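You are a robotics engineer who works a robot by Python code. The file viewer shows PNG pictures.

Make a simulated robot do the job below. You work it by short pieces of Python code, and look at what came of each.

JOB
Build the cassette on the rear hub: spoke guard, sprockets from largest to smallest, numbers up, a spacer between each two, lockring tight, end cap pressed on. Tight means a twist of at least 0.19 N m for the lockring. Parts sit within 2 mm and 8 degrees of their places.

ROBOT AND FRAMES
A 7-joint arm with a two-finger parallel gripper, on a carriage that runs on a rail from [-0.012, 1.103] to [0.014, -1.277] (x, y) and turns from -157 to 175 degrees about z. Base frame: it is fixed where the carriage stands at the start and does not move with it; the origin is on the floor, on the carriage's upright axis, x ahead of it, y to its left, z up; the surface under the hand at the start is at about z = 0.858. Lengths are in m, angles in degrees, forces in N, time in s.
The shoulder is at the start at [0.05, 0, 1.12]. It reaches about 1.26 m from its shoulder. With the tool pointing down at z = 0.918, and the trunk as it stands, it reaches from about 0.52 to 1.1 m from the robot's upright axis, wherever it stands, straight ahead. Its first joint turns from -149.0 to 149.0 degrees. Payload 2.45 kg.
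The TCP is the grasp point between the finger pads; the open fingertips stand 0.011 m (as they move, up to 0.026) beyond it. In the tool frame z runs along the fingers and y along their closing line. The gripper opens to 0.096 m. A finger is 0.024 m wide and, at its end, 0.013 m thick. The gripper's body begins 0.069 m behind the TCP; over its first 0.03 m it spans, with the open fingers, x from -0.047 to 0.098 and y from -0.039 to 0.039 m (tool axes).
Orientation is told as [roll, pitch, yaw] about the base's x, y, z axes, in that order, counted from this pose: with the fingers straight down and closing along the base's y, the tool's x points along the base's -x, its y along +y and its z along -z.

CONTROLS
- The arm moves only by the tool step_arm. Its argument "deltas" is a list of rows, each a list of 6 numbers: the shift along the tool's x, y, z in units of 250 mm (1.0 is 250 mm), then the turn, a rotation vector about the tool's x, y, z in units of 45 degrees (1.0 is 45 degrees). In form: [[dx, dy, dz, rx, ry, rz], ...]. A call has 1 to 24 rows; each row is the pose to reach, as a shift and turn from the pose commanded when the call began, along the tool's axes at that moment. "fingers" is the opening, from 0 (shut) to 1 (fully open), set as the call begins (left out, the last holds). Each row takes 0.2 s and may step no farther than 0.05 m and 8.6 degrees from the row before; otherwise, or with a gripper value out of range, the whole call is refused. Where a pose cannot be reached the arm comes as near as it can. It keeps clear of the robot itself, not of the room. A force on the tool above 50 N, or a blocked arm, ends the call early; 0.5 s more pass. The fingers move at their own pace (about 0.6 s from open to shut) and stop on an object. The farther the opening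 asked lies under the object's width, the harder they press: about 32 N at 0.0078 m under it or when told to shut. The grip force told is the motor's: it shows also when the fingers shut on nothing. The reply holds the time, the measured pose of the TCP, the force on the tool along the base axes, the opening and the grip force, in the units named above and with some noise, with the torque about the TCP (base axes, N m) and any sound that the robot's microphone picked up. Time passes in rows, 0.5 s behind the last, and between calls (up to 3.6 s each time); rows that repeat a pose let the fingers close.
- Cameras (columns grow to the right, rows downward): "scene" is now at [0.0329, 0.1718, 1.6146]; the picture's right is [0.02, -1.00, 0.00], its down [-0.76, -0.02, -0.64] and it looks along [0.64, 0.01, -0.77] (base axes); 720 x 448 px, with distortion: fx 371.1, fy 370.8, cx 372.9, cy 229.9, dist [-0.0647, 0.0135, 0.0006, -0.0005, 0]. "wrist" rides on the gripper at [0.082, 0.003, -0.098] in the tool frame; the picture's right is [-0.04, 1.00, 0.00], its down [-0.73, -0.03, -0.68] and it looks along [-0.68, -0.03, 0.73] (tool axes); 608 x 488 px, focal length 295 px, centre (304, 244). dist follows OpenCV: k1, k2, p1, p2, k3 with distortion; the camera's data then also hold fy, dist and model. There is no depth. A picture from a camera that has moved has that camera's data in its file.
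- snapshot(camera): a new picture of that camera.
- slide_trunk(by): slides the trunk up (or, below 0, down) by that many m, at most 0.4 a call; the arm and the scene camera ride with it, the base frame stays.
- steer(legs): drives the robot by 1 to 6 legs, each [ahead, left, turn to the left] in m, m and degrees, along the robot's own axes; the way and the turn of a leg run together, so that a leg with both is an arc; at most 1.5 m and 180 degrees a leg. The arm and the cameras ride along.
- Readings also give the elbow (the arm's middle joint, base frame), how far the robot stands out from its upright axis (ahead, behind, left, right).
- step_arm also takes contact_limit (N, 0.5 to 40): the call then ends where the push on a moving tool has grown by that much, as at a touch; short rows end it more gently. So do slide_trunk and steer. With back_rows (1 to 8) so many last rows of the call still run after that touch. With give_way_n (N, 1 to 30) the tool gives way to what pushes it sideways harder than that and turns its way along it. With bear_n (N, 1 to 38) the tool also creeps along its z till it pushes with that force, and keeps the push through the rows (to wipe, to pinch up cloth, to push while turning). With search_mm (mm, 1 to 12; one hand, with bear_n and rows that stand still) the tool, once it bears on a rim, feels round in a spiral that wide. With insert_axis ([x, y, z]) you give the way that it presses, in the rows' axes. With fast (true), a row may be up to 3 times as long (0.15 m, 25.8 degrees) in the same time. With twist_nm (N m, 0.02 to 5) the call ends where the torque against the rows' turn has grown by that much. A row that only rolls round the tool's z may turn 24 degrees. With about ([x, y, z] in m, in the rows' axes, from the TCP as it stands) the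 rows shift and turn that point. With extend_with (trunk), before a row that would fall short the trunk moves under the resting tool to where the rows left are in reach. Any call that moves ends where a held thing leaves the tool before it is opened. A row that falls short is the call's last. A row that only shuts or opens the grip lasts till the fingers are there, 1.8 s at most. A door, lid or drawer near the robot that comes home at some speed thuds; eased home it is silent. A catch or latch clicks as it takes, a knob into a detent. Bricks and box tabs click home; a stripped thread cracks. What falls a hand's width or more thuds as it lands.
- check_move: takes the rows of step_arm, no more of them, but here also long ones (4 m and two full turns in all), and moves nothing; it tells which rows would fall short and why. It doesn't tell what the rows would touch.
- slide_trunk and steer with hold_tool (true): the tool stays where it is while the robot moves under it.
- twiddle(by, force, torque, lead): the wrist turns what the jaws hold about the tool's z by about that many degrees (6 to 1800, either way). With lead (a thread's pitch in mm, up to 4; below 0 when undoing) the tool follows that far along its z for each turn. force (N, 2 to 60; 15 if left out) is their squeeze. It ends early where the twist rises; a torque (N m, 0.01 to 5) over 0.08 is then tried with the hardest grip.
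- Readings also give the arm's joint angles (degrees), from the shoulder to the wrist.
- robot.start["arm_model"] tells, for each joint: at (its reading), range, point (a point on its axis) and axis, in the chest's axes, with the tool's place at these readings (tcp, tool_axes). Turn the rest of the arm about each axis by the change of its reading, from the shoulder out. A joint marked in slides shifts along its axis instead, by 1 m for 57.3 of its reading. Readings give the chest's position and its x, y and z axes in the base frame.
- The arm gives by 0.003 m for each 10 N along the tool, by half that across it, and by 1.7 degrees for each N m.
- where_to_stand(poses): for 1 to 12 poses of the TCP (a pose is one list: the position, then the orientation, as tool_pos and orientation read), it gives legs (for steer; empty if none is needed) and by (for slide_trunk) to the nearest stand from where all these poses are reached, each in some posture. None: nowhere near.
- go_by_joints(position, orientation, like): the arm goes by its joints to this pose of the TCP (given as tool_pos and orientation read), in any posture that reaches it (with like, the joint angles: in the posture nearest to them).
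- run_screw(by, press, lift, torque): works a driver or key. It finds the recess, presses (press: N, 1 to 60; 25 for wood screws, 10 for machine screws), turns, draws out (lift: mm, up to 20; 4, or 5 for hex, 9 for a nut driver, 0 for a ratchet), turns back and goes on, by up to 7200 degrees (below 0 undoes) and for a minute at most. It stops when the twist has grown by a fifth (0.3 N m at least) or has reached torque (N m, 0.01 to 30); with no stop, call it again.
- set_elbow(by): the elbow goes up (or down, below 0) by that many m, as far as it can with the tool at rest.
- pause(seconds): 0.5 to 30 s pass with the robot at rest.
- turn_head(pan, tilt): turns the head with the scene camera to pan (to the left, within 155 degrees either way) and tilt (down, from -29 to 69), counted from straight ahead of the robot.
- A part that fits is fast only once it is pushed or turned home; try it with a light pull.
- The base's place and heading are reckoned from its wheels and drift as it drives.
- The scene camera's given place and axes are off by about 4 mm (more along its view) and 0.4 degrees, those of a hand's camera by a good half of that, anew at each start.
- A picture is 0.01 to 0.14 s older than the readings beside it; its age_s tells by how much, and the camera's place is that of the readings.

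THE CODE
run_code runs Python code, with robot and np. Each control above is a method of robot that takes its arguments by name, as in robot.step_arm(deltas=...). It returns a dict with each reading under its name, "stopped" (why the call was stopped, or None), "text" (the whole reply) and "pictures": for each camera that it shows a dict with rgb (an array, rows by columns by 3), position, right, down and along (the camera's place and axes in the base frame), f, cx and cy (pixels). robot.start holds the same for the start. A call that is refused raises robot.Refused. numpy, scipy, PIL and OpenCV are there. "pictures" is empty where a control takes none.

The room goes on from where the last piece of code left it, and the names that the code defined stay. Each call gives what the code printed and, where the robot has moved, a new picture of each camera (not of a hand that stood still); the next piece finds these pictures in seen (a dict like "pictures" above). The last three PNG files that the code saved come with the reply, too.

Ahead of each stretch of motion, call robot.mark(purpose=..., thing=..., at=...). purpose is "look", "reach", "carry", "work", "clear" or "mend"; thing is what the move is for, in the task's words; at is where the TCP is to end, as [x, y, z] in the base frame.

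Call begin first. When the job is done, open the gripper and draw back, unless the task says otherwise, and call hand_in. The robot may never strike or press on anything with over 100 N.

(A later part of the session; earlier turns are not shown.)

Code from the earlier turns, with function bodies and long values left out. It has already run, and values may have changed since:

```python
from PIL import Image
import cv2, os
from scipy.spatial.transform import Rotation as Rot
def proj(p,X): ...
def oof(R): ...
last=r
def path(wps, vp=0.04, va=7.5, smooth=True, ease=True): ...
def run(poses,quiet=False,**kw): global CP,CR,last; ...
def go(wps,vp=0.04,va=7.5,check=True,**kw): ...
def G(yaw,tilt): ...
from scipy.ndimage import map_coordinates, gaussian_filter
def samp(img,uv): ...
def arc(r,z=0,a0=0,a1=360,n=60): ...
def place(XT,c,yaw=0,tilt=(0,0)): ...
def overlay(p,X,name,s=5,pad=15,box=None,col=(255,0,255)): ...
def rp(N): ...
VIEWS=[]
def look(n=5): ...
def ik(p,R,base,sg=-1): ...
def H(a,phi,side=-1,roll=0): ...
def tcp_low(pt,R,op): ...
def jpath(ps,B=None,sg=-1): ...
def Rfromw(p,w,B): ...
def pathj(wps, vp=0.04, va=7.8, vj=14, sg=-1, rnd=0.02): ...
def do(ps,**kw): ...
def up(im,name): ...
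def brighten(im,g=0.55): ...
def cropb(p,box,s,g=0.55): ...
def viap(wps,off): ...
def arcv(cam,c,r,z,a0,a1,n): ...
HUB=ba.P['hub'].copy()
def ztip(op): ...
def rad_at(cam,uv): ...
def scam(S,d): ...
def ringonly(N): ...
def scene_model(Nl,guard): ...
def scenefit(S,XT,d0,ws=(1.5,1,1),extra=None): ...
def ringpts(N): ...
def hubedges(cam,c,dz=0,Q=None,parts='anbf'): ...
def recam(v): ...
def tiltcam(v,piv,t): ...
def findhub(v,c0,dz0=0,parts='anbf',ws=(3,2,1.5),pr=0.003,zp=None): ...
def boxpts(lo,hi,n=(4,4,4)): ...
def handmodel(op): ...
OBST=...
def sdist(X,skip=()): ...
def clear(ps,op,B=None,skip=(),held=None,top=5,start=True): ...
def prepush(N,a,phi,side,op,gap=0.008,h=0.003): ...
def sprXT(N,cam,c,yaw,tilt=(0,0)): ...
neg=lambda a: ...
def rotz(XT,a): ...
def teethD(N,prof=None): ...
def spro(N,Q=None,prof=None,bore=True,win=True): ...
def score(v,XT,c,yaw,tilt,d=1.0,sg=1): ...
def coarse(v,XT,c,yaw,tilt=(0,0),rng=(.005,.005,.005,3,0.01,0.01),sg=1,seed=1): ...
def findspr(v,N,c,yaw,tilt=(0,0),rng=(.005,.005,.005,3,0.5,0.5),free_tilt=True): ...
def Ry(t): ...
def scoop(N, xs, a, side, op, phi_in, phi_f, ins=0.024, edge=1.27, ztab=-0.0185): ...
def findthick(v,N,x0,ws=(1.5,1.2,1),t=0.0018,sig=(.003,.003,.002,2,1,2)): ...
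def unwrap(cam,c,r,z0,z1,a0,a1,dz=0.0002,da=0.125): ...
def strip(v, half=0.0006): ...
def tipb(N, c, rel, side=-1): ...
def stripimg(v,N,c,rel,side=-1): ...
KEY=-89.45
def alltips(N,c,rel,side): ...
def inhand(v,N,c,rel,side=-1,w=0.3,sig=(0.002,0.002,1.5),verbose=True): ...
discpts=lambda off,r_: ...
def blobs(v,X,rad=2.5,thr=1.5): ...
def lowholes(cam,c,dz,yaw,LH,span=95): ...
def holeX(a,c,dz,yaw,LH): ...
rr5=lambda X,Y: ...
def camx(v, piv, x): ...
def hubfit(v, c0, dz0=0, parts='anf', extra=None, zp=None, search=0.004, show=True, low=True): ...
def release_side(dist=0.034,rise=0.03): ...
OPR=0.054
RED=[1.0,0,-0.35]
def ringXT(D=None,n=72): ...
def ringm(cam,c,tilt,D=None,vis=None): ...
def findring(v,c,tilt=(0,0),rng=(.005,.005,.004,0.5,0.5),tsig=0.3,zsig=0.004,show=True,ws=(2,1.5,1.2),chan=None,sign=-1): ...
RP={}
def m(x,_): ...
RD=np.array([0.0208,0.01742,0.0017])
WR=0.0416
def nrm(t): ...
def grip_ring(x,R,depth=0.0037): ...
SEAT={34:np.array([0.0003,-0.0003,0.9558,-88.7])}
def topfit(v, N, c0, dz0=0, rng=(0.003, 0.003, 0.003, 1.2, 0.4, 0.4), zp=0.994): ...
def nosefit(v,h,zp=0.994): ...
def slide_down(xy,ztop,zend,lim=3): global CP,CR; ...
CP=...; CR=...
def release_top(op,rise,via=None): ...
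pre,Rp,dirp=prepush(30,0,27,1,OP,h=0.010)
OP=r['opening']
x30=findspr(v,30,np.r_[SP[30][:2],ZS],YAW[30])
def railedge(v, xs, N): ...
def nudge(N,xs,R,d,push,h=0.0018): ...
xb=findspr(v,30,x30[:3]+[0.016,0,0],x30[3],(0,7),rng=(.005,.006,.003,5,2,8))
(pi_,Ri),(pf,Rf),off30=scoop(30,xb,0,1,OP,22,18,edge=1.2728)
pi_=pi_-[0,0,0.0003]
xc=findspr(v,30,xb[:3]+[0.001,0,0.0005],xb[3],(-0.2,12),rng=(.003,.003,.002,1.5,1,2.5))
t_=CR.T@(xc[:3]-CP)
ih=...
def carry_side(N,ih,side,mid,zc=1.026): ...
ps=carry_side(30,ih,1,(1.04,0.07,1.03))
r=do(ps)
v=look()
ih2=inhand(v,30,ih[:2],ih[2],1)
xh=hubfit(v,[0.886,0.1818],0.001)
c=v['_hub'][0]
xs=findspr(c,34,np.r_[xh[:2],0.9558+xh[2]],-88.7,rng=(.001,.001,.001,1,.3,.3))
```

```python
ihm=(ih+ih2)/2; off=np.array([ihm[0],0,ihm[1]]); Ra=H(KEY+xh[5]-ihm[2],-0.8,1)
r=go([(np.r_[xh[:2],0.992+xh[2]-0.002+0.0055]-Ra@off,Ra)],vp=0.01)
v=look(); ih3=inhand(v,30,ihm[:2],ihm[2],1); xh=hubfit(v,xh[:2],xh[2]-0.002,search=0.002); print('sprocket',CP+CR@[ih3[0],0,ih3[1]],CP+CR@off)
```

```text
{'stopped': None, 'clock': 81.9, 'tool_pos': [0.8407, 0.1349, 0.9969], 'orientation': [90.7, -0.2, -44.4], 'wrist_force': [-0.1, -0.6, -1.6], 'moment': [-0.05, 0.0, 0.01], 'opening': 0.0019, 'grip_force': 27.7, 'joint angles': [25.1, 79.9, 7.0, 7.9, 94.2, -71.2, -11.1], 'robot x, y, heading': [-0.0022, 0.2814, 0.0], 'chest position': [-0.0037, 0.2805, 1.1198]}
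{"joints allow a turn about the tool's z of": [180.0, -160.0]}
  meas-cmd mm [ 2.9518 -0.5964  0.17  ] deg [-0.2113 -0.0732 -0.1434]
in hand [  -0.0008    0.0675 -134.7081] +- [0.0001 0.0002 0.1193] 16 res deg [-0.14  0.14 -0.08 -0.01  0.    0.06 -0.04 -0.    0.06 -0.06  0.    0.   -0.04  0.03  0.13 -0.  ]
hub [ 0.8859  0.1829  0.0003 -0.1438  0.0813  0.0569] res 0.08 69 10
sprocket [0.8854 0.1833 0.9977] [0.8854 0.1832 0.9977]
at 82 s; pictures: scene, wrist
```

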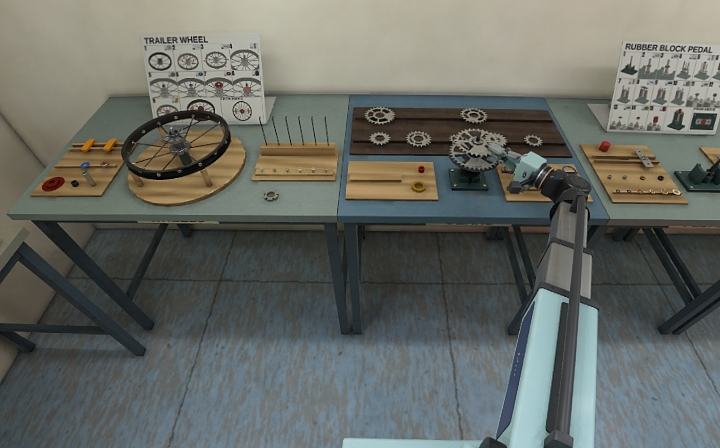

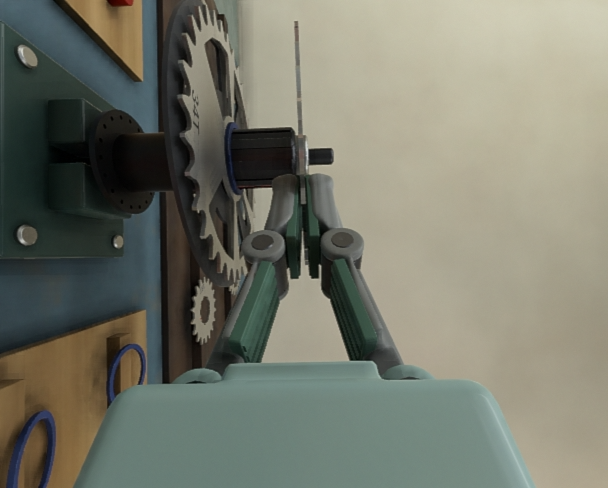

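```python
xy=CP[:2]+[0.0004,-0.0003]
r=slide_down(xy,0.992,0.9558+xh[2]+0.0188,lim=4)
v=look(); ih4=inhand(v,30,ihm[:2],ihm[2],1); xh=hubfit(v,xh[:2],xh[2],search=0.002); print('sprocket',CP+CR@[ih4[0],0,ih4[1]])
up(cropb(v,(230,0,370,290),5,0.7),'a.png')
```

```text
{'stopped': "stopped in row 6: the force on the tool changed by as much as was asked; the commanded pose now lies on the row's line, as far along as the tool got", 'clock': 83.6, 'tool_pos': [0.8402, 0.1344, 0.9903], 'orientation': [91.0, -0.2, -44.5], 'wrist_force': [-0.5, 1.0, -0.6], 'moment': [-0.06, 0.03, -0.03], 'opening': 0.0019, 'grip_force': 29.0, 'joint angles': [25.1, 79.4, 7.0, 7.9, 94.6, -71.1, -11.7], 'robot x, y, heading': [-0.0022, 0.2814, 0.0], 'chest position': [-0.0036, 0.2805, 1.1198]}
{"joints allow a turn about the tool's z of": [180.0, -160.0], 'stopped in row 6': "the force on the tool changed by as much as was asked; the commanded pose now lies on the row's line, as far along as the tool got"}
  meas-cmd mm [ 2.0518 -0.7964 15.3911] deg [ 0.0031 -0.2828 -0.2429]
in hand [  -0.0008    0.0677 -134.6716] +- [0.0001 0.0002 0.1363] 17 res deg [-0.18  0.15 -0.07  0.01  0.03 -0.02 -0.02 -0.    0.07 -0.05 -0.    0.02 -0.05  0.01  0.17  0.1  -0.04]
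hub [ 0.8856  0.1826  0.0002 -0.0763 -0.1006  0.3781] res 0.09 68 10
sprocket [0.886  0.1831 0.9912]
at 84 s; pictures: scene, wrist, a.png
```

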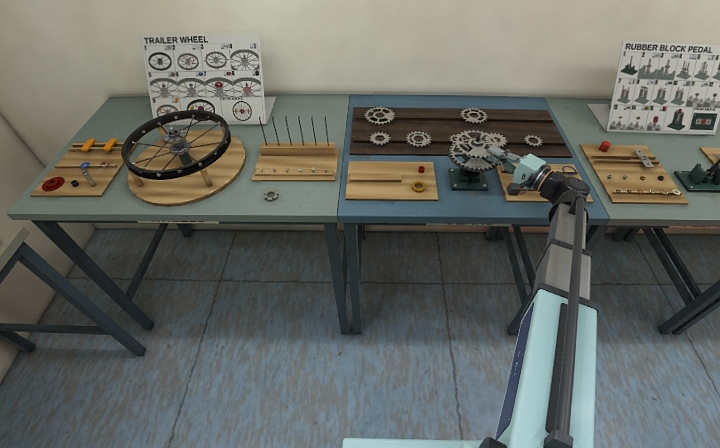

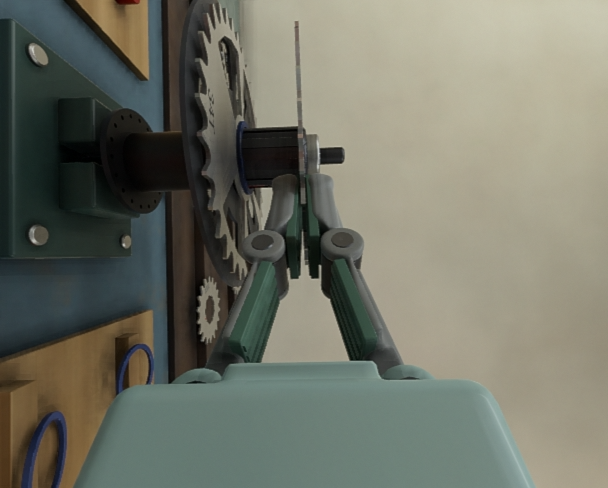

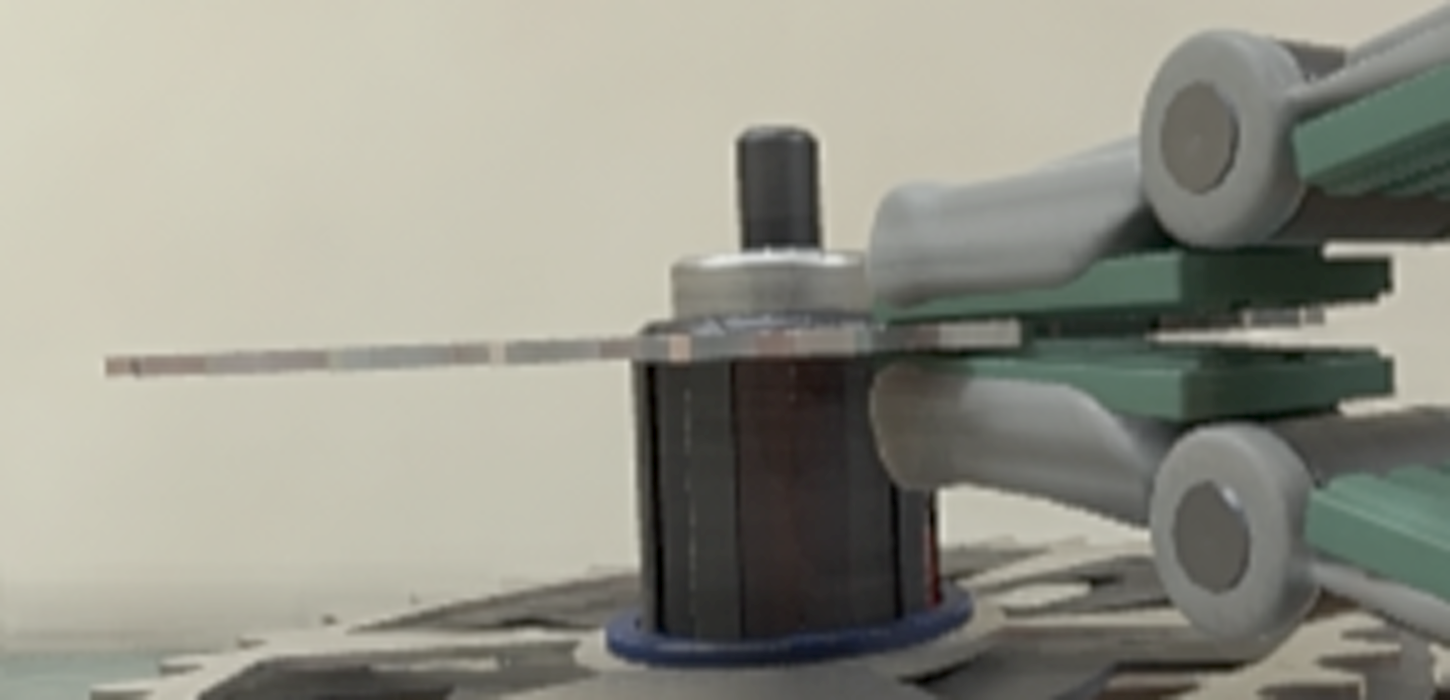

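```python
def more_down(dxy,zend,lim=6,n=None):
    global CP,CR
    xy=CP[:2]+dxy; n=n or max(2,int(np.ceil((CP[2]-zend)/0.0035))); Rk=CR.copy()
    r=run([(np.r_[xy,z_],Rk) for z_ in np.linspace(CP[2],zend,n+1)[1:]],contact_limit=lim)
    if r['stopped']: CR=Rk; CP=np.r_[xy,r['tool_pos'][2]]
    return r
r=more_down([-0.0002,-0.0003],0.9558+xh[2]+0.0188)
v=look(); ih4=inhand(v,30,ihm[:2],ihm[2],1); xh=hubfit(v,xh[:2],xh[2],search=0.002); print('sprocket',CP+CR@[ih4[0],0,ih4[1]])
up(cropb(v,(230,0,370,290),5,0.7),'a.png')
```

```text
{'stopped': None, 'clock': 85.1, 'tool_pos': [0.84, 0.1361, 0.9753], 'orientation': [91.0, -0.2, -44.4], 'wrist_force': [2.9, -1.4, 0.1], 'moment': [0.03, -0.05, -0.15], 'opening': 0.0019, 'grip_force': 28.1, 'joint angles': [25.1, 78.2, 7.1, 8.0, 95.2, -71.4, -13.1], 'robot x, y, heading': [-0.0022, 0.2813, 0.0], 'chest position': [-0.0036, 0.2803, 1.1198]}
{"joints allow a turn about the tool's z of": [180.0, -160.0]}
  meas-cmd mm [2.0518 1.2036 0.5239] deg [ 0.0033 -0.2828 -0.1429]
in hand [  -0.0008    0.0677 -134.7288] +- [0.0001 0.0002 0.1317] 17 res deg [-0.16  0.14 -0.08 -0.03  0.03  0.03 -0.01 -0.01  0.06 -0.06 -0.01  0.01 -0.06  0.01  0.18  0.11 -0.03]
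hub [ 0.8854  0.1822 -0.0006 -0.0408 -0.0214  0.003 ] res 0.09 69 10
sprocket [0.8858 0.1828 0.9757]
at 85 s; pictures: scene, wrist, a.png
```

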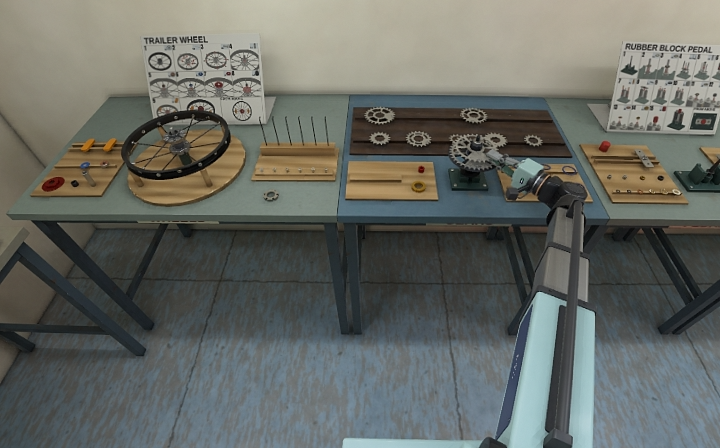

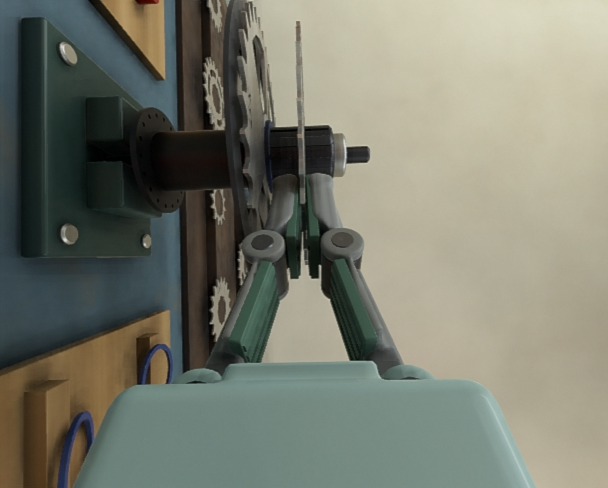

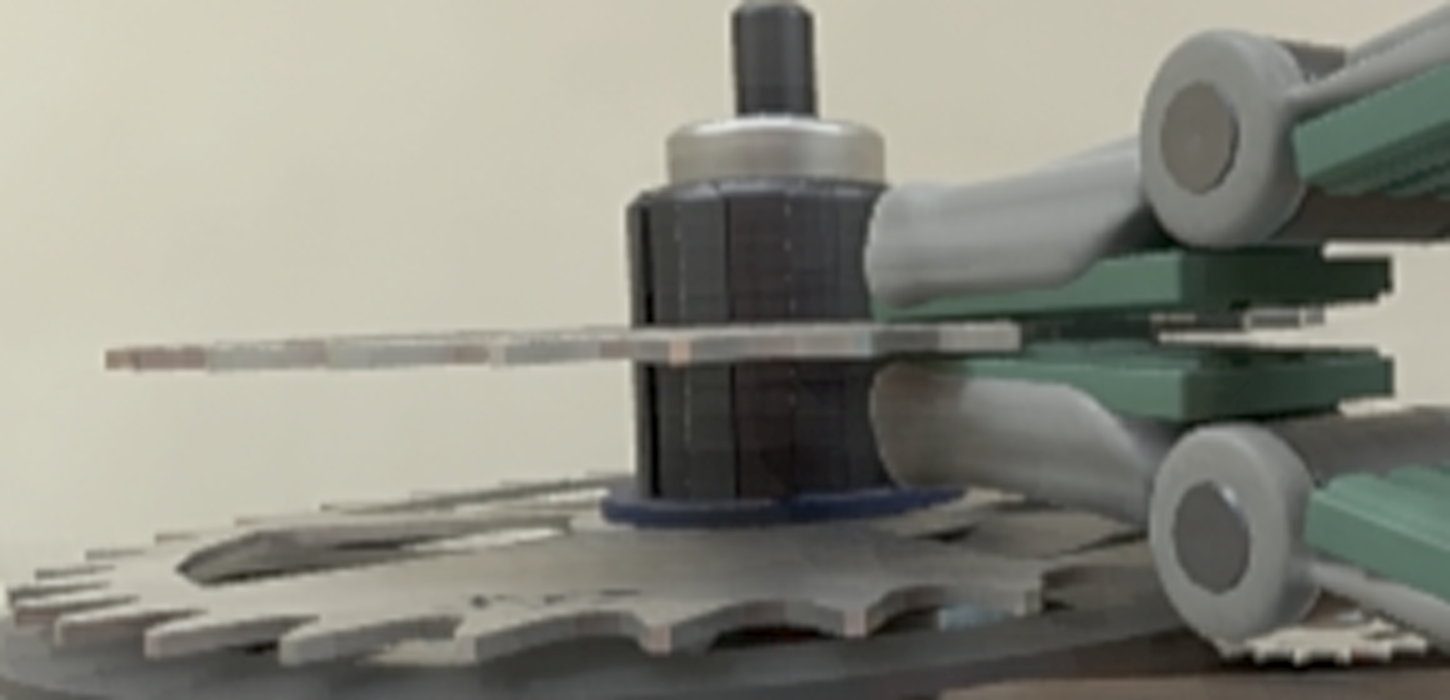

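```python
def seatcheck(N,z,h0,dz0):
    v=look(); xh=hubfit(v,h0,dz0,search=0.003); c=v['_hub'][0]; c.pop('_g',None)
    xs=findspr(c,N,np.r_[xh[:2],z+xh[2]],KEY,rng=(.001,.001,.003,2,2,2)); SEAT[N]=np.r_[xs[:3]-xh[:3],xs[3]]; print('seat',SEAT[N],'tilt',xs[4:])
    OBST['s%d'%N]=(HUB,rp(N)+0.004,SEAT[N][2]-0.002,SEAT[N][2])
    return v
r=release_side()
v=seatcheck(30,0.9601,xh[:2],0.001); up(cropb(v,(130,0,340,290),5,0.7),'a.png')
```

```text
{'stopped': None, 'clock': 87.8, 'tool_pos': [0.807, 0.1029, 1.0037], 'orientation': [91.0, -0.1, -44.4], 'wrist_force': [0.4, 0.2, -0.4], 'moment': [0.03, -0.03, 0.0], 'opening': 0.0078, 'grip_force': 0.2, 'joint angles': [28.6, 80.2, 6.6, 7.5, 93.7, -74.6, -10.7], 'robot x, y, heading': [-0.0022, 0.2814, 0.0], 'chest position': [-0.0038, 0.2804, 1.1198]}
{"joints allow a turn about the tool's z of": [180.0, -160.0]}
  meas-cmd mm [ 1.1509  0.9464 -0.4338] deg [ 0.0732 -0.2113 -0.1431]
hub [ 0.8857  0.1808  0.0009 -0.1169 -0.04    0.1862] res 0.12 71 10
30 [  0.8859   0.1807   0.9611 -89.4823  -0.023    0.044 ] score 0.39 res 0.21 [305]
seat [  0.0002  -0.0001   0.9602 -89.4823] tilt [-0.023  0.044]
at 88 s; pictures: scene, wrist, a.png
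```

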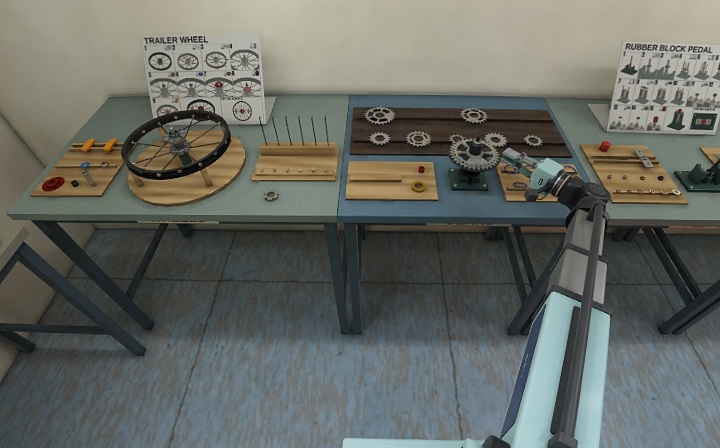

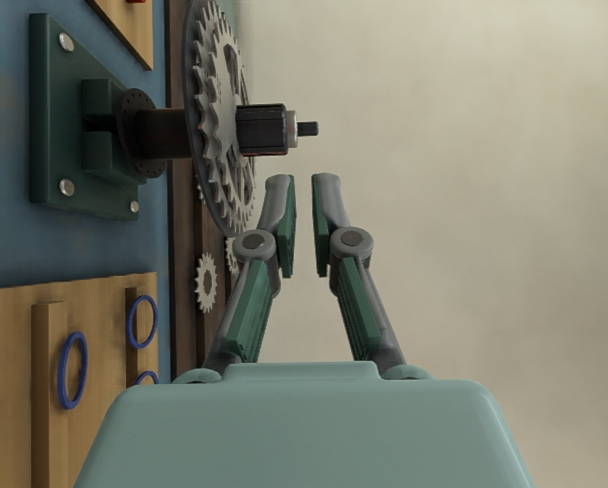

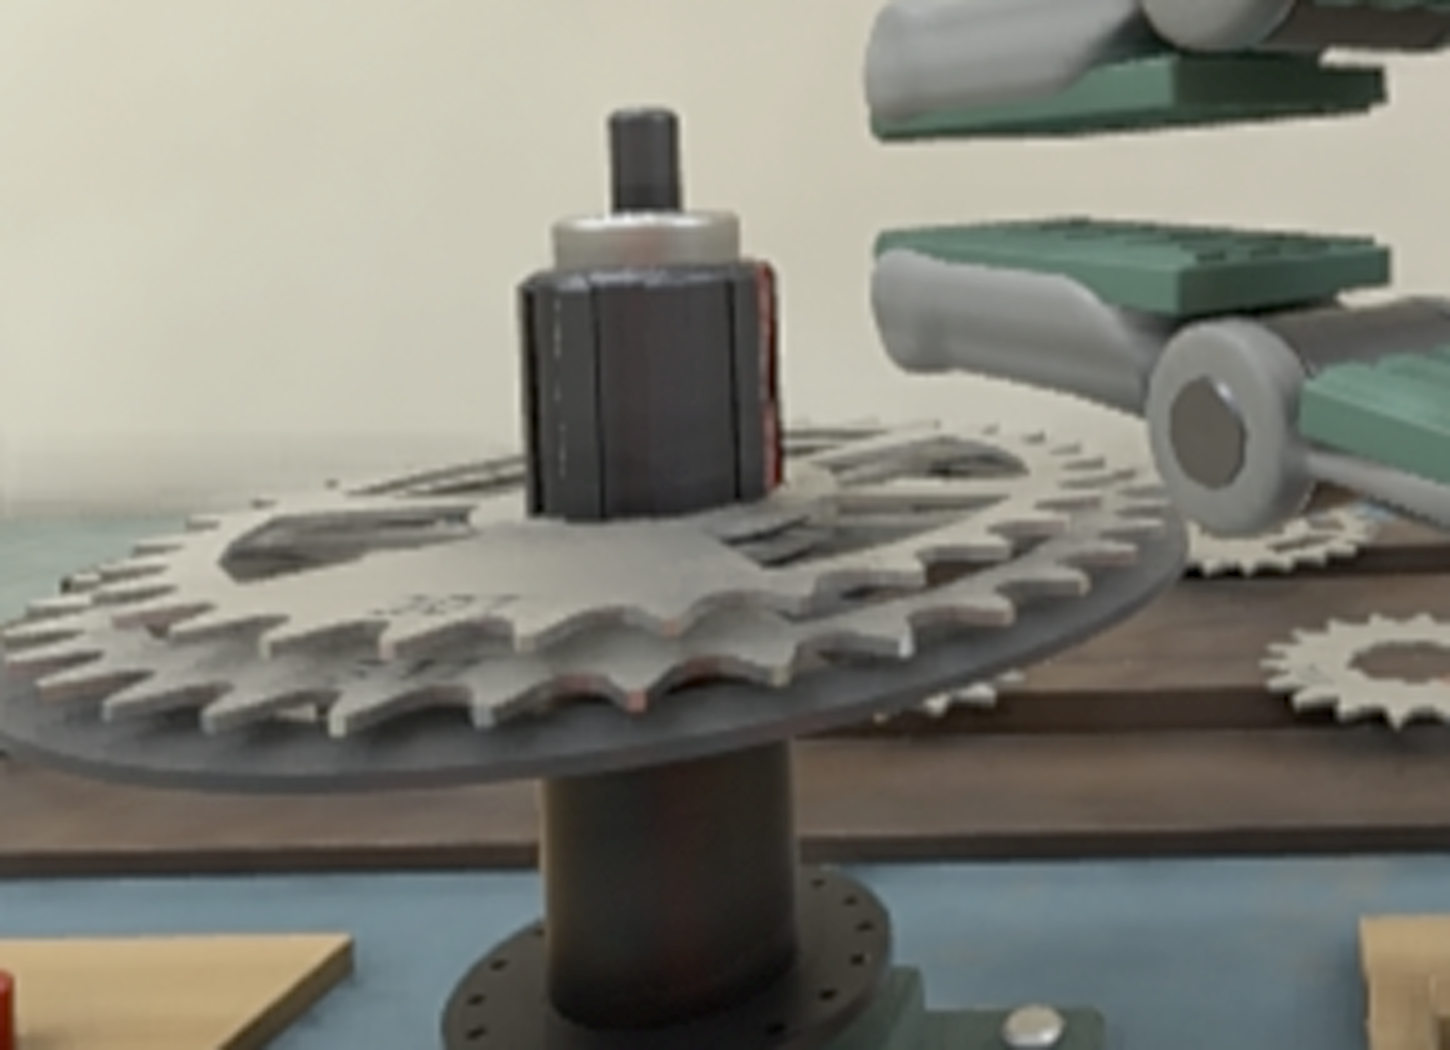

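```python
Rv=G(0,6); hov=np.array([RP['B1'][0]+0.011,RP['B1'][1]+0.001,0.868+ztip(OPR)+0.022])
B=last['chest position']; pm=np.array([0.82,0.05,0.985]); wm=ik(hov,Rv,B)[3:]*0.75+ik(CP,CR,B)[3:]*0.25
ps=pathj([(pm,Rfromw(pm,wm,B)),(hov+[0,0,0.025],Rv),(hov,Rv)],0.03,8); print(len(ps),clear(ps,OPR)); print(jpath(ps).round(1)[::3])
```

```text
15 [(('finger', 'B1'), np.float64(19.0), 15), (('finger', 's34'), np.float64(19.3), 0), (('finger', 'guard'), np.float64(20.2), 0), (('finger', 'railB'), np.float64(22.4), 15), (('finger', 's30'), np.float64(25.8), 0)]
[[ 29.   81.2   0.7  89.8 -75.7 -10.5]
 [ 29.   86.8   0.7  68.1 -80.6 -12. ]
 [ 26.7  91.6   0.8  46.2 -85.5 -13.4]
 [ 22.7  94.5   0.8  24.  -90.6 -14.9]
 [ 17.6  92.9   0.9   2.8 -96.6 -16.3]]
at 88 s; pictures: none, as the robot has not moved
```

```python
robot.mark(purpose='reach',thing='spacer',at=list(map(float,hov-[0,0,0.028])))
r=do(ps,fingers=OPR/0.096)
v=look(); xr=findring(v,RP['B1'][:3]+[0.001,0.001,0.001],RP['B1'][3:],(.004,.004,.004,2,3),5)
def railx(v,y,z,x0):
    xs_=np.arange(x0-0.016,x0+0.016,0.0001); X=np.array([[a,y+q,z] for a in xs_ for q in np.linspace(-.003,.003,7)])
    I=samp(v['rgb'].astype(float),proj(v,X)).mean(1).reshape(len(xs_),7).mean(1); g=np.gradient(gaussian_filter(I,3))
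    from scipy.signal import find_peaks
    return [(round(float(xs_[i]),4),round(float(g[i]),1)) for i in find_peaks(np.abs(g),height=0.3)[0]]
xa=findring(v,RP['A1'][:3]+xr[:3]-RP['B1'][:3],rng=(.002,.002,.002,.3,.3)); zr=xa[2]-0.0021
print('rail top',zr,railx(v,xr[1],zr,xr[0]-0.011),railx(v,xr[1]-0.028,zr,xr[0]-0.011))
overlay(v,ringm(v,xr[:3],xr[3:])[0],'a.png',None,pad=50)
```

```text
{'stopped': None, 'clock': 91.2, 'tool_pos': [0.8654, 0.0332, 0.9145], 'orientation': [0.1, 5.9, -0.2], 'wrist_force': [0.2, -0.1, 0.0], 'moment': [0.0, -0.01, 0.0], 'opening': 0.0542, 'grip_force': 0.1, 'joint angles': [16.4, 90.6, 11.5, 12.4, -1.6, -96.3, -16.3], 'robot x, y, heading': [-0.0021, 0.2814, 0.0], 'chest position': [-0.0038, 0.2805, 1.1198]}
{"joints allow a turn about the tool's z of": [180.0, -150.0]}
  meas-cmd mm [1.088  1.3555 1.2075] deg [ 0.0993 -0.1002 -0.2104]
ring [ 0.8534  0.0298  0.8668 -0.3889 22.399 ] 0.08 [144]
ring [ 0.921   0.043   0.8687 -0.0877 -0.1754] 0.07 [144]
rail top 0.8666273242169895 [(0.827, -0.3), (0.8308, -0.3), (0.8334, -3.1), (0.8344, 0.9), (0.8353, -1.0), (0.8365, 2.0), (0.8373, -0.5), (0.8394, 2.4), (0.8404, -0.6), (0.844, 0.6), (0.846, 0.4), (0.8474, -2.3), (0.8484, 0.5), (0.8506, -0.3), (0.8521, -0.4)] [(0.8339, -4.3), (0.8363, 6.4), (0.8375, -0.5), (0.8478, -3.2), (0.8516, 0.3), (0.8577, 0.4)]
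at 91 s; pictures: scene, wrist, a.png
```

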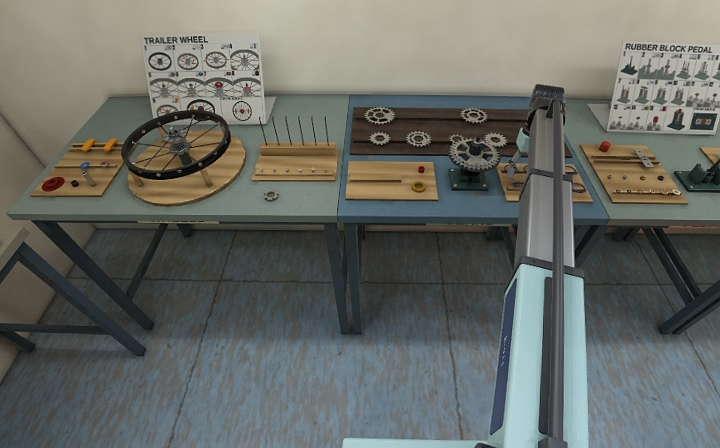

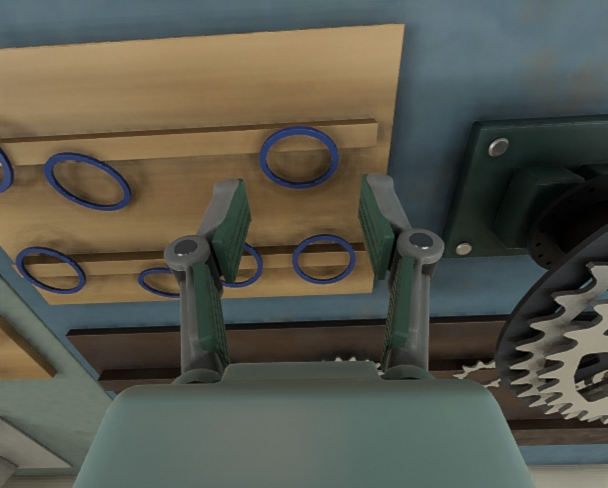

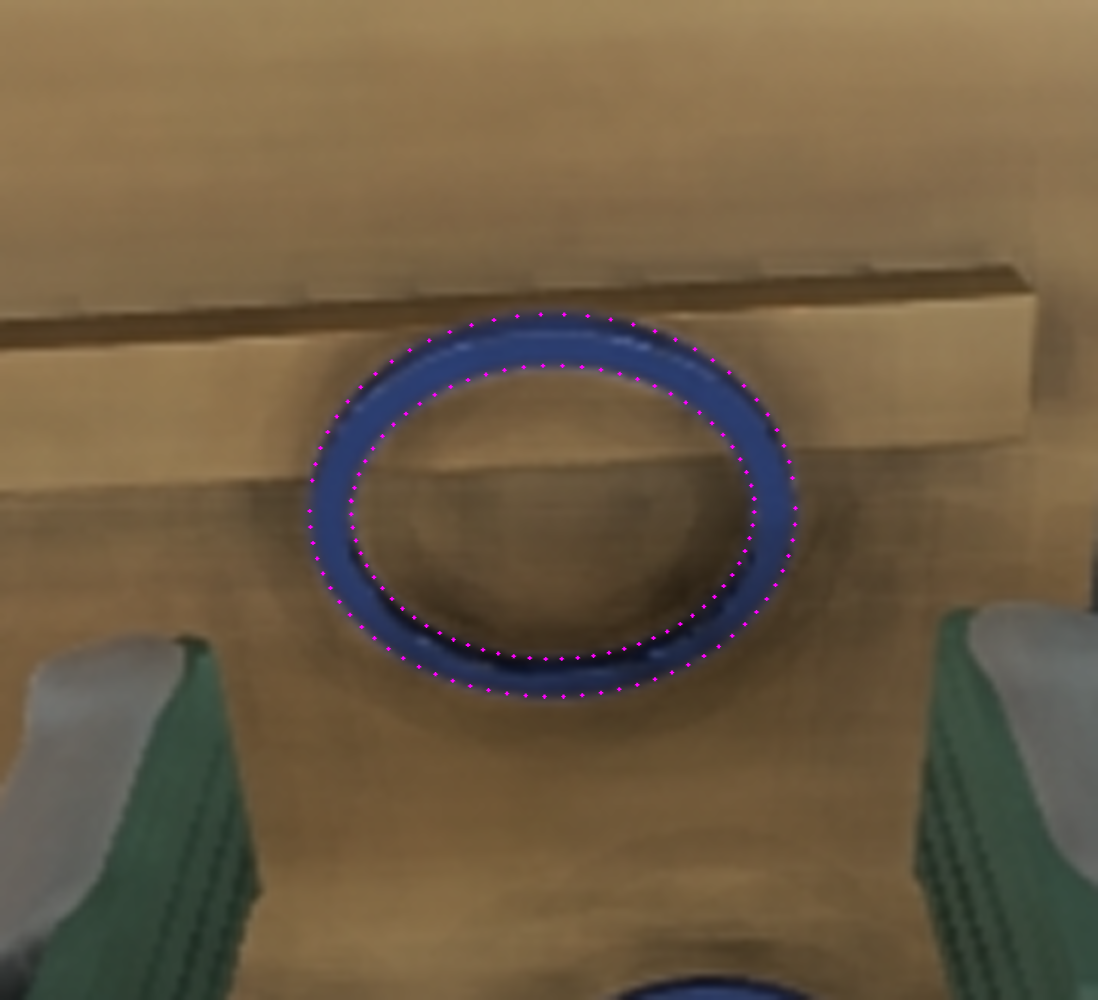

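```python
def pick_ring(xr,R,tx=0.0,depth=0.0037,name=None):
    mid=xr[:3]-nrm(xr[3:])*RD[2]/2; gp=mid-R@np.array([tx,0,ztip(WR)-depth]); OBST.pop(name,None)
    ps=path([(gp+[0,0,0.012],R),(gp,R)],0.007); print(clear(ps,OPR,top=3))
    r=run(ps,contact_limit=4)
    if r['stopped']: return None
    r=run([(CP,CR)],fingers=(WR-0.005)/0.096)
    v=look(); x=findring(v,xr[:3],xr[3:],rng=(.002,.002,.002,3,3),tsig=5); print('tool',CR.T@(x[:3]-CP))
    overlay(v,ringm(v,x[:3],x[3:])[0],'a.png',None,pad=40); return x
xr2=pick_ring(xr,Rv,0.008,0.005,'B1')
```

```text
[(('finger', 'railB'), np.float64(-2.3), 5), (('finger', 'boards'), np.float64(2.0), 6), (('finger', 'table'), np.float64(8.5), 6)]
{'stopped': None, 'clock': 93.0, 'tool_pos': [0.8649, 0.03, 0.8874], 'orientation': [0.1, 5.9, -0.2], 'wrist_force': [-0.3, -0.1, 0.1], 'moment': [-0.02, 0.0, 0.02], 'opening': 0.0542, 'grip_force': 0.0, 'joint angles': [16.6, 88.7, 11.5, 12.4, -1.5, -94.4, -16.5], 'robot x, y, heading': [-0.0022, 0.2814, 0.0], 'chest position': [-0.0037, 0.2804, 1.1198]}
{"joints allow a turn about the tool's z of": [180.0, -150.0]}
  meas-cmd mm [1.7888 0.2434 2.4504] deg [ 0.0993 -0.1002 -0.2104]
{'stopped': None, 'clock': 93.5, 'tool_pos': [0.8649, 0.03, 0.8873], 'orientation': [0.1, 5.9, -0.2], 'wrist_force': [0.5, 0.1, -0.2], 'moment': [0.0, -0.02, 0.03], 'opening': 0.0404, 'grip_force': 11.3, 'joint angles': [16.6, 88.7, 11.5, 12.4, -1.5, -94.4, -16.5], 'robot x, y, heading': [-0.0022, 0.2814, 0.0], 'chest position': [-0.0037, 0.2805, 1.1198]}
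{'mean force': [0.09, -0.11, -0.29], "joints allow a turn about the tool's z of": [180.0, -150.0]}
  meas-cmd mm [1.7888 0.2434 2.3504] deg [ 0.0993 -0.1002 -0.2104]
ring [ 0.8533  0.0298  0.8693  1.0435 23.0837] 0.15 [117]
tool [0.0081 0.     0.0166]
at 94 s; pictures: scene, wrist, a.png
```

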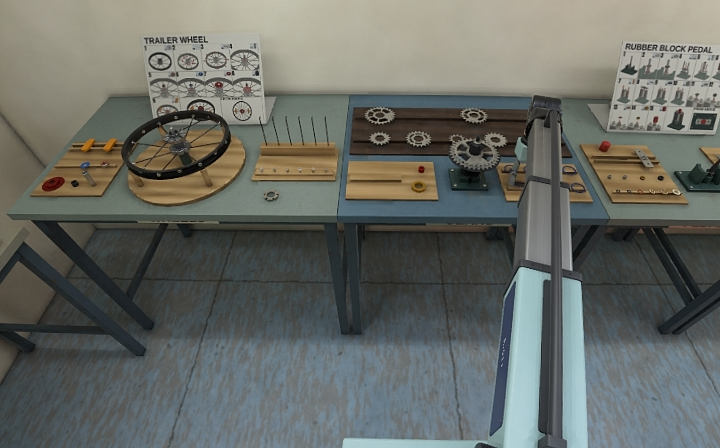

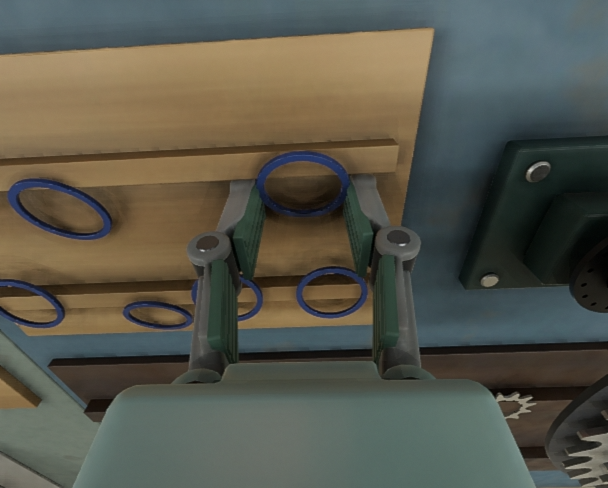

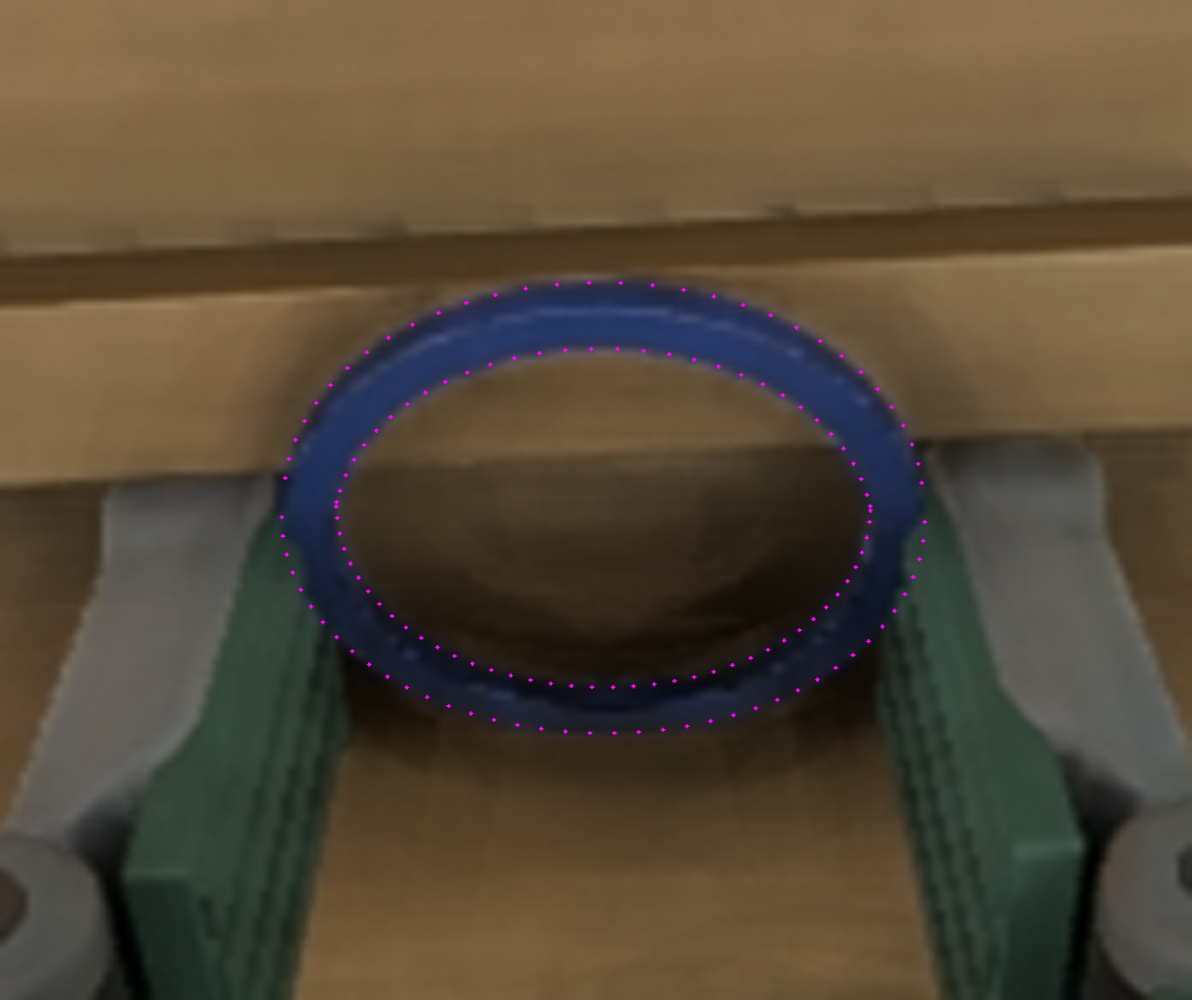

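```python
v=VIEWS[-1]
for ch,sg in(([-1,0,1],1),(RED,-1)):
    x=findring(v,xr[:3]+[0,0,0.001],xr[3:],rng=(.002,.002,.002,2,3),tsig=5,chan=ch,sign=sg); print('tool',CR.T@(x[:3]-CP))
xa=findring(v,xa[:3],rng=(.002,.002,.002,.3,.3))
def level_R(R,n_world,yaw):
    # hand orientation at the given yaw in which the held part's normal points up
    nt=R.T@n_world; R1=G(yaw,0); n1=R1@nt; ax=np.cross(n1,[0,0,1]); return Rot.from_rotvec(ax/(np.linalg.norm(ax)+1e-12)*np.arcsin(min(1,np.linalg.norm(ax)))).as_matrix()@R1
offr=CR.T@(x[:3]-CP); Rl=level_R(CR,nrm([0,23]),25); print(oof(Rl))
wps=viap([(x[:3]+[0,0,0.05],CR),((0.865,0.07,1.025),G(10,-8)),((0.886,0.1818,1.03),Rl)],offr)
ps=path(wps,0.03,6); print(len(ps),clear(ps[1:],0.0412,start=False,held=place(arc(0.021,n=12),offr)[0]))
robot.mark(purpose='carry',thing='spacer',at=list(map(float,np.r_[wps[-1][0][:2],0.985])))
r=do(ps)
v=look(); xr=findring(v,CP+CR@offr,rng=(.003,.002,.003,5,5),tsig=5,chan=[-1,0,1],sign=1); print('tool',CR.T@(xr[:3]-CP))
h=topfit(v,30,[0.886,0.1818],0.001)
overlay(v,ringm(v,xr[:3],xr[3:])[0],'a.png',None,pad=40)
```

```text
ring [ 0.8536  0.0298  0.8686  1.0513 22.66  ] 0.14 [120]
tool [ 0.0078 -0.      0.0172]
ring [ 0.8533  0.0298  0.8693  1.0447 23.086 ] 0.15 [117]
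tool [0.0081 0.     0.0166]
ring [ 0.9211  0.044   0.8692 -0.0454 -0.2644] 0.1 [116]
[  0. -17.  25.]
11 [(('finger', 'axle'), np.float64(8.1), 7.7), (('held', 'axle'), np.float64(16.2), 8), (('finger', 'hub'), np.float64(19.9), 7.3), (('held', 'hub'), np.float64(24.2), 9), (('finger', 'guard'), np.float64(26.5), 2.3)]
{'stopped': None, 'clock': 96.4, 'tool_pos': [0.8899, 0.185, 1.0501], 'orientation': [0.1, -17.2, 25.1], 'wrist_force': [-0.2, 0.6, 0.0], 'moment': [-0.01, 0.0, 0.02], 'opening': 0.0404, 'grip_force': 11.7, 'joint angles': [8.9, 99.7, 9.6, 10.3, 9.6, -85.4, -33.5], 'robot x, y, heading': [-0.0022, 0.2813, 0.0], 'chest position': [-0.0038, 0.2804, 1.1198]}
{"joints allow a turn about the tool's z of": [200.0, -130.0]}
  meas-cmd mm [1.2333 1.9797 1.8356] deg [ 0.1713 -0.1407  0.1294]
ring [0.8864 0.1821 1.0296 1.3236 0.1129] 0.17 [120]
tool [0.0078 0.0002 0.0171]
30 [  0.8856   0.1818   0.9593 -89.3723  -0.0666   0.0315] score 0.48 res 0.2 [327]
hub [ 0.8854  0.1819 -0.0009 -0.0666  0.0315  0.11  ]
at 96 s; pictures: scene, wrist, a.png
```

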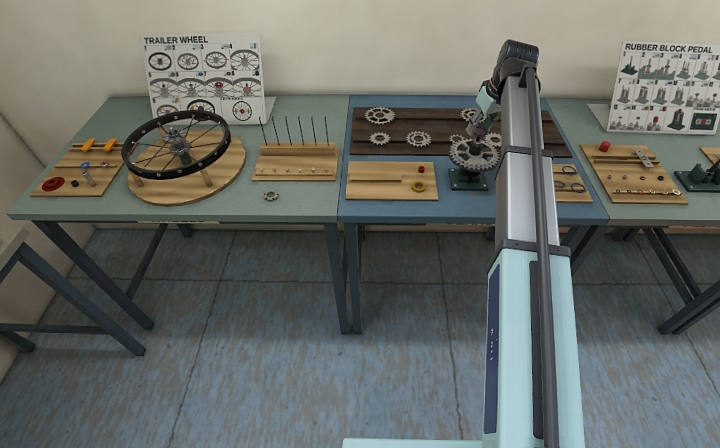

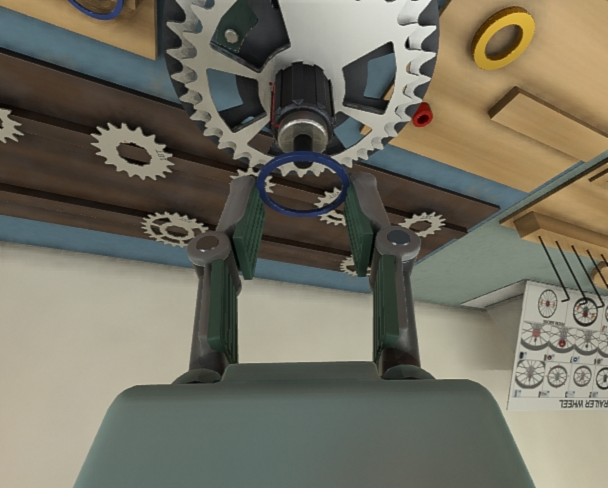

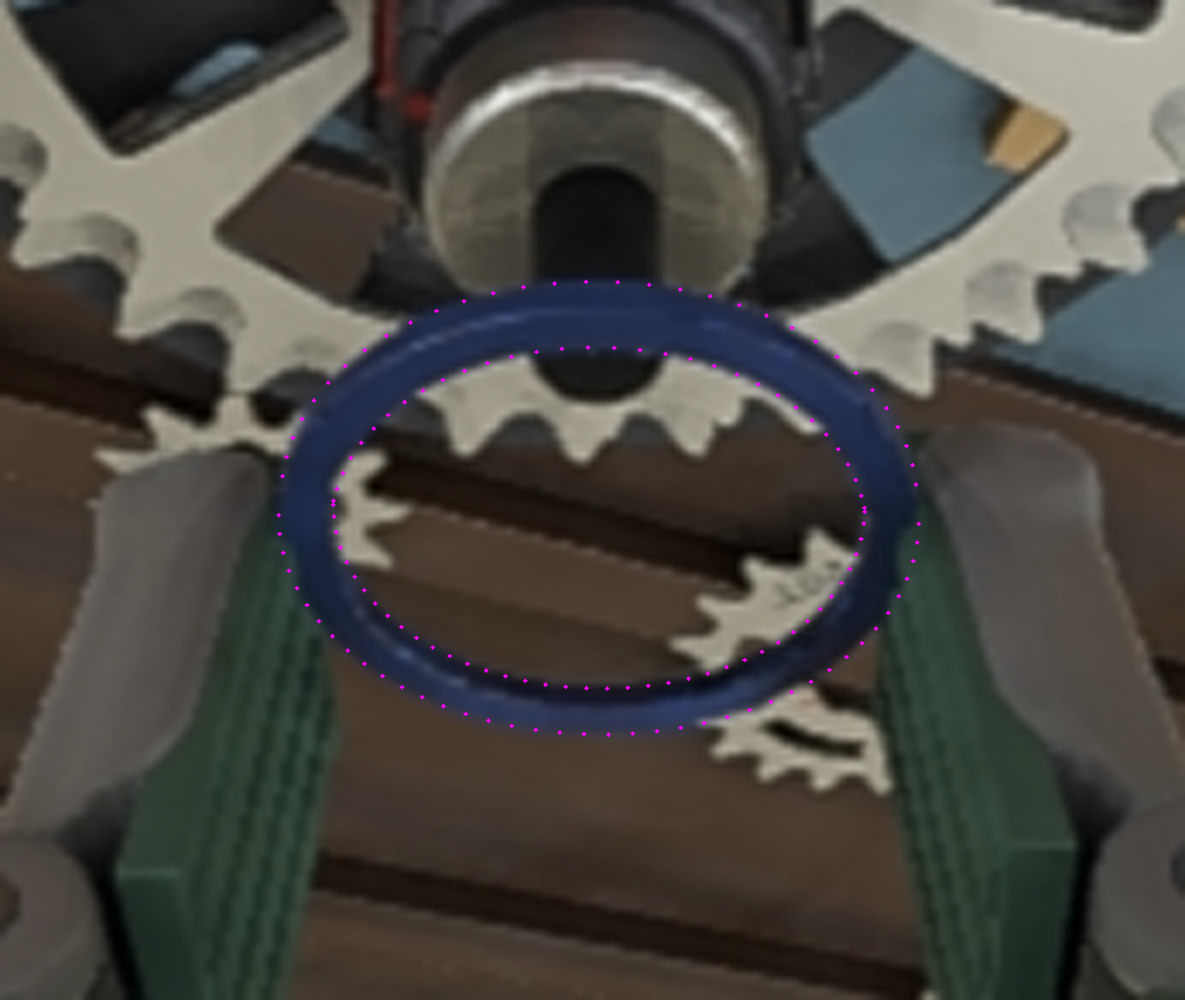

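```python
def ring_above(xr,h,N):
    off=CR.T@(xr[:3]-CP); n_=nrm(xr[3:]); ax=np.cross(n_,[0,0,1]); R=Rot.from_rotvec(ax*(0.8 if np.linalg.norm(ax)>0.012 else 0)).as_matrix()@CR
    r=go([(np.r_[h[:2],0.992+0.0045+min(h[2],0)]-R@off,R)],vp=0.012)
    v=look(); h=topfit(v,N,h[:2],min(h[2],0))
    x=findring(v,CP+CR@off,rng=(.001,.001,.001,3,3),tsig=5,chan=[-1,0,1],sign=1); off2=CR.T@(x[:3]-CP); print('tool',off2,'ring',CP+CR@off)
    c=tiltcam(v,np.r_[h[:2],0.994],-h[3:5]*0.7)
    X=np.vstack([arcv(c,h[:2],0.0047,1.0+h[2],-90,90,14)[0],arcv(c,h[:2],0.0043,1.0146+h[2],90,270,14)[0],arcv(c,h[:2],0.0122,0.9993+h[2],90,270,30)[0],ringm(v,x[:3],x[3:])[0]])
    Image.fromarray(brighten(overlay(c,X,None,None,pad=25),0.7)).save('a.png')
    return h,(off+off2)/2
h,offr=ring_above(xr,h,30)
```

```text
{'stopped': None, 'clock': 97.6, 'tool_pos': [0.8881, 0.1839, 1.0141], 'orientation': [-0.8, -16.8, 25.3], 'wrist_force': [0.0, 0.8, -0.4], 'moment': [0.0, -0.02, 0.04], 'opening': 0.0404, 'grip_force': 11.3, 'joint angles': [8.8, 97.3, 9.3, 10.1, 8.7, -82.9, -33.9], 'robot x, y, heading': [-0.0022, 0.2814, 0.0], 'chest position': [-0.0037, 0.2804, 1.1198]}
{"joints allow a turn about the tool's z of": [200.0, -130.0]}
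  meas-cmd mm [ 0.4192  0.7837 -0.1356] deg [ 0.2808 -0.0533  0.0681]
30 [  0.8866   0.1819   0.9589 -89.4098  -0.2011   0.0362] score 0.49 res 0.21 [317]
hub [ 0.8864  0.182  -0.0013 -0.2011  0.0362  0.0725]
ring [0.8847 0.1816 0.9965 0.5416 0.3893] 0.28 [106]
tool [0.0083 0.0002 0.016 ] ring [0.8854 0.1819 0.9956]
at 98 s; pictures: scene, wrist, a.png
```

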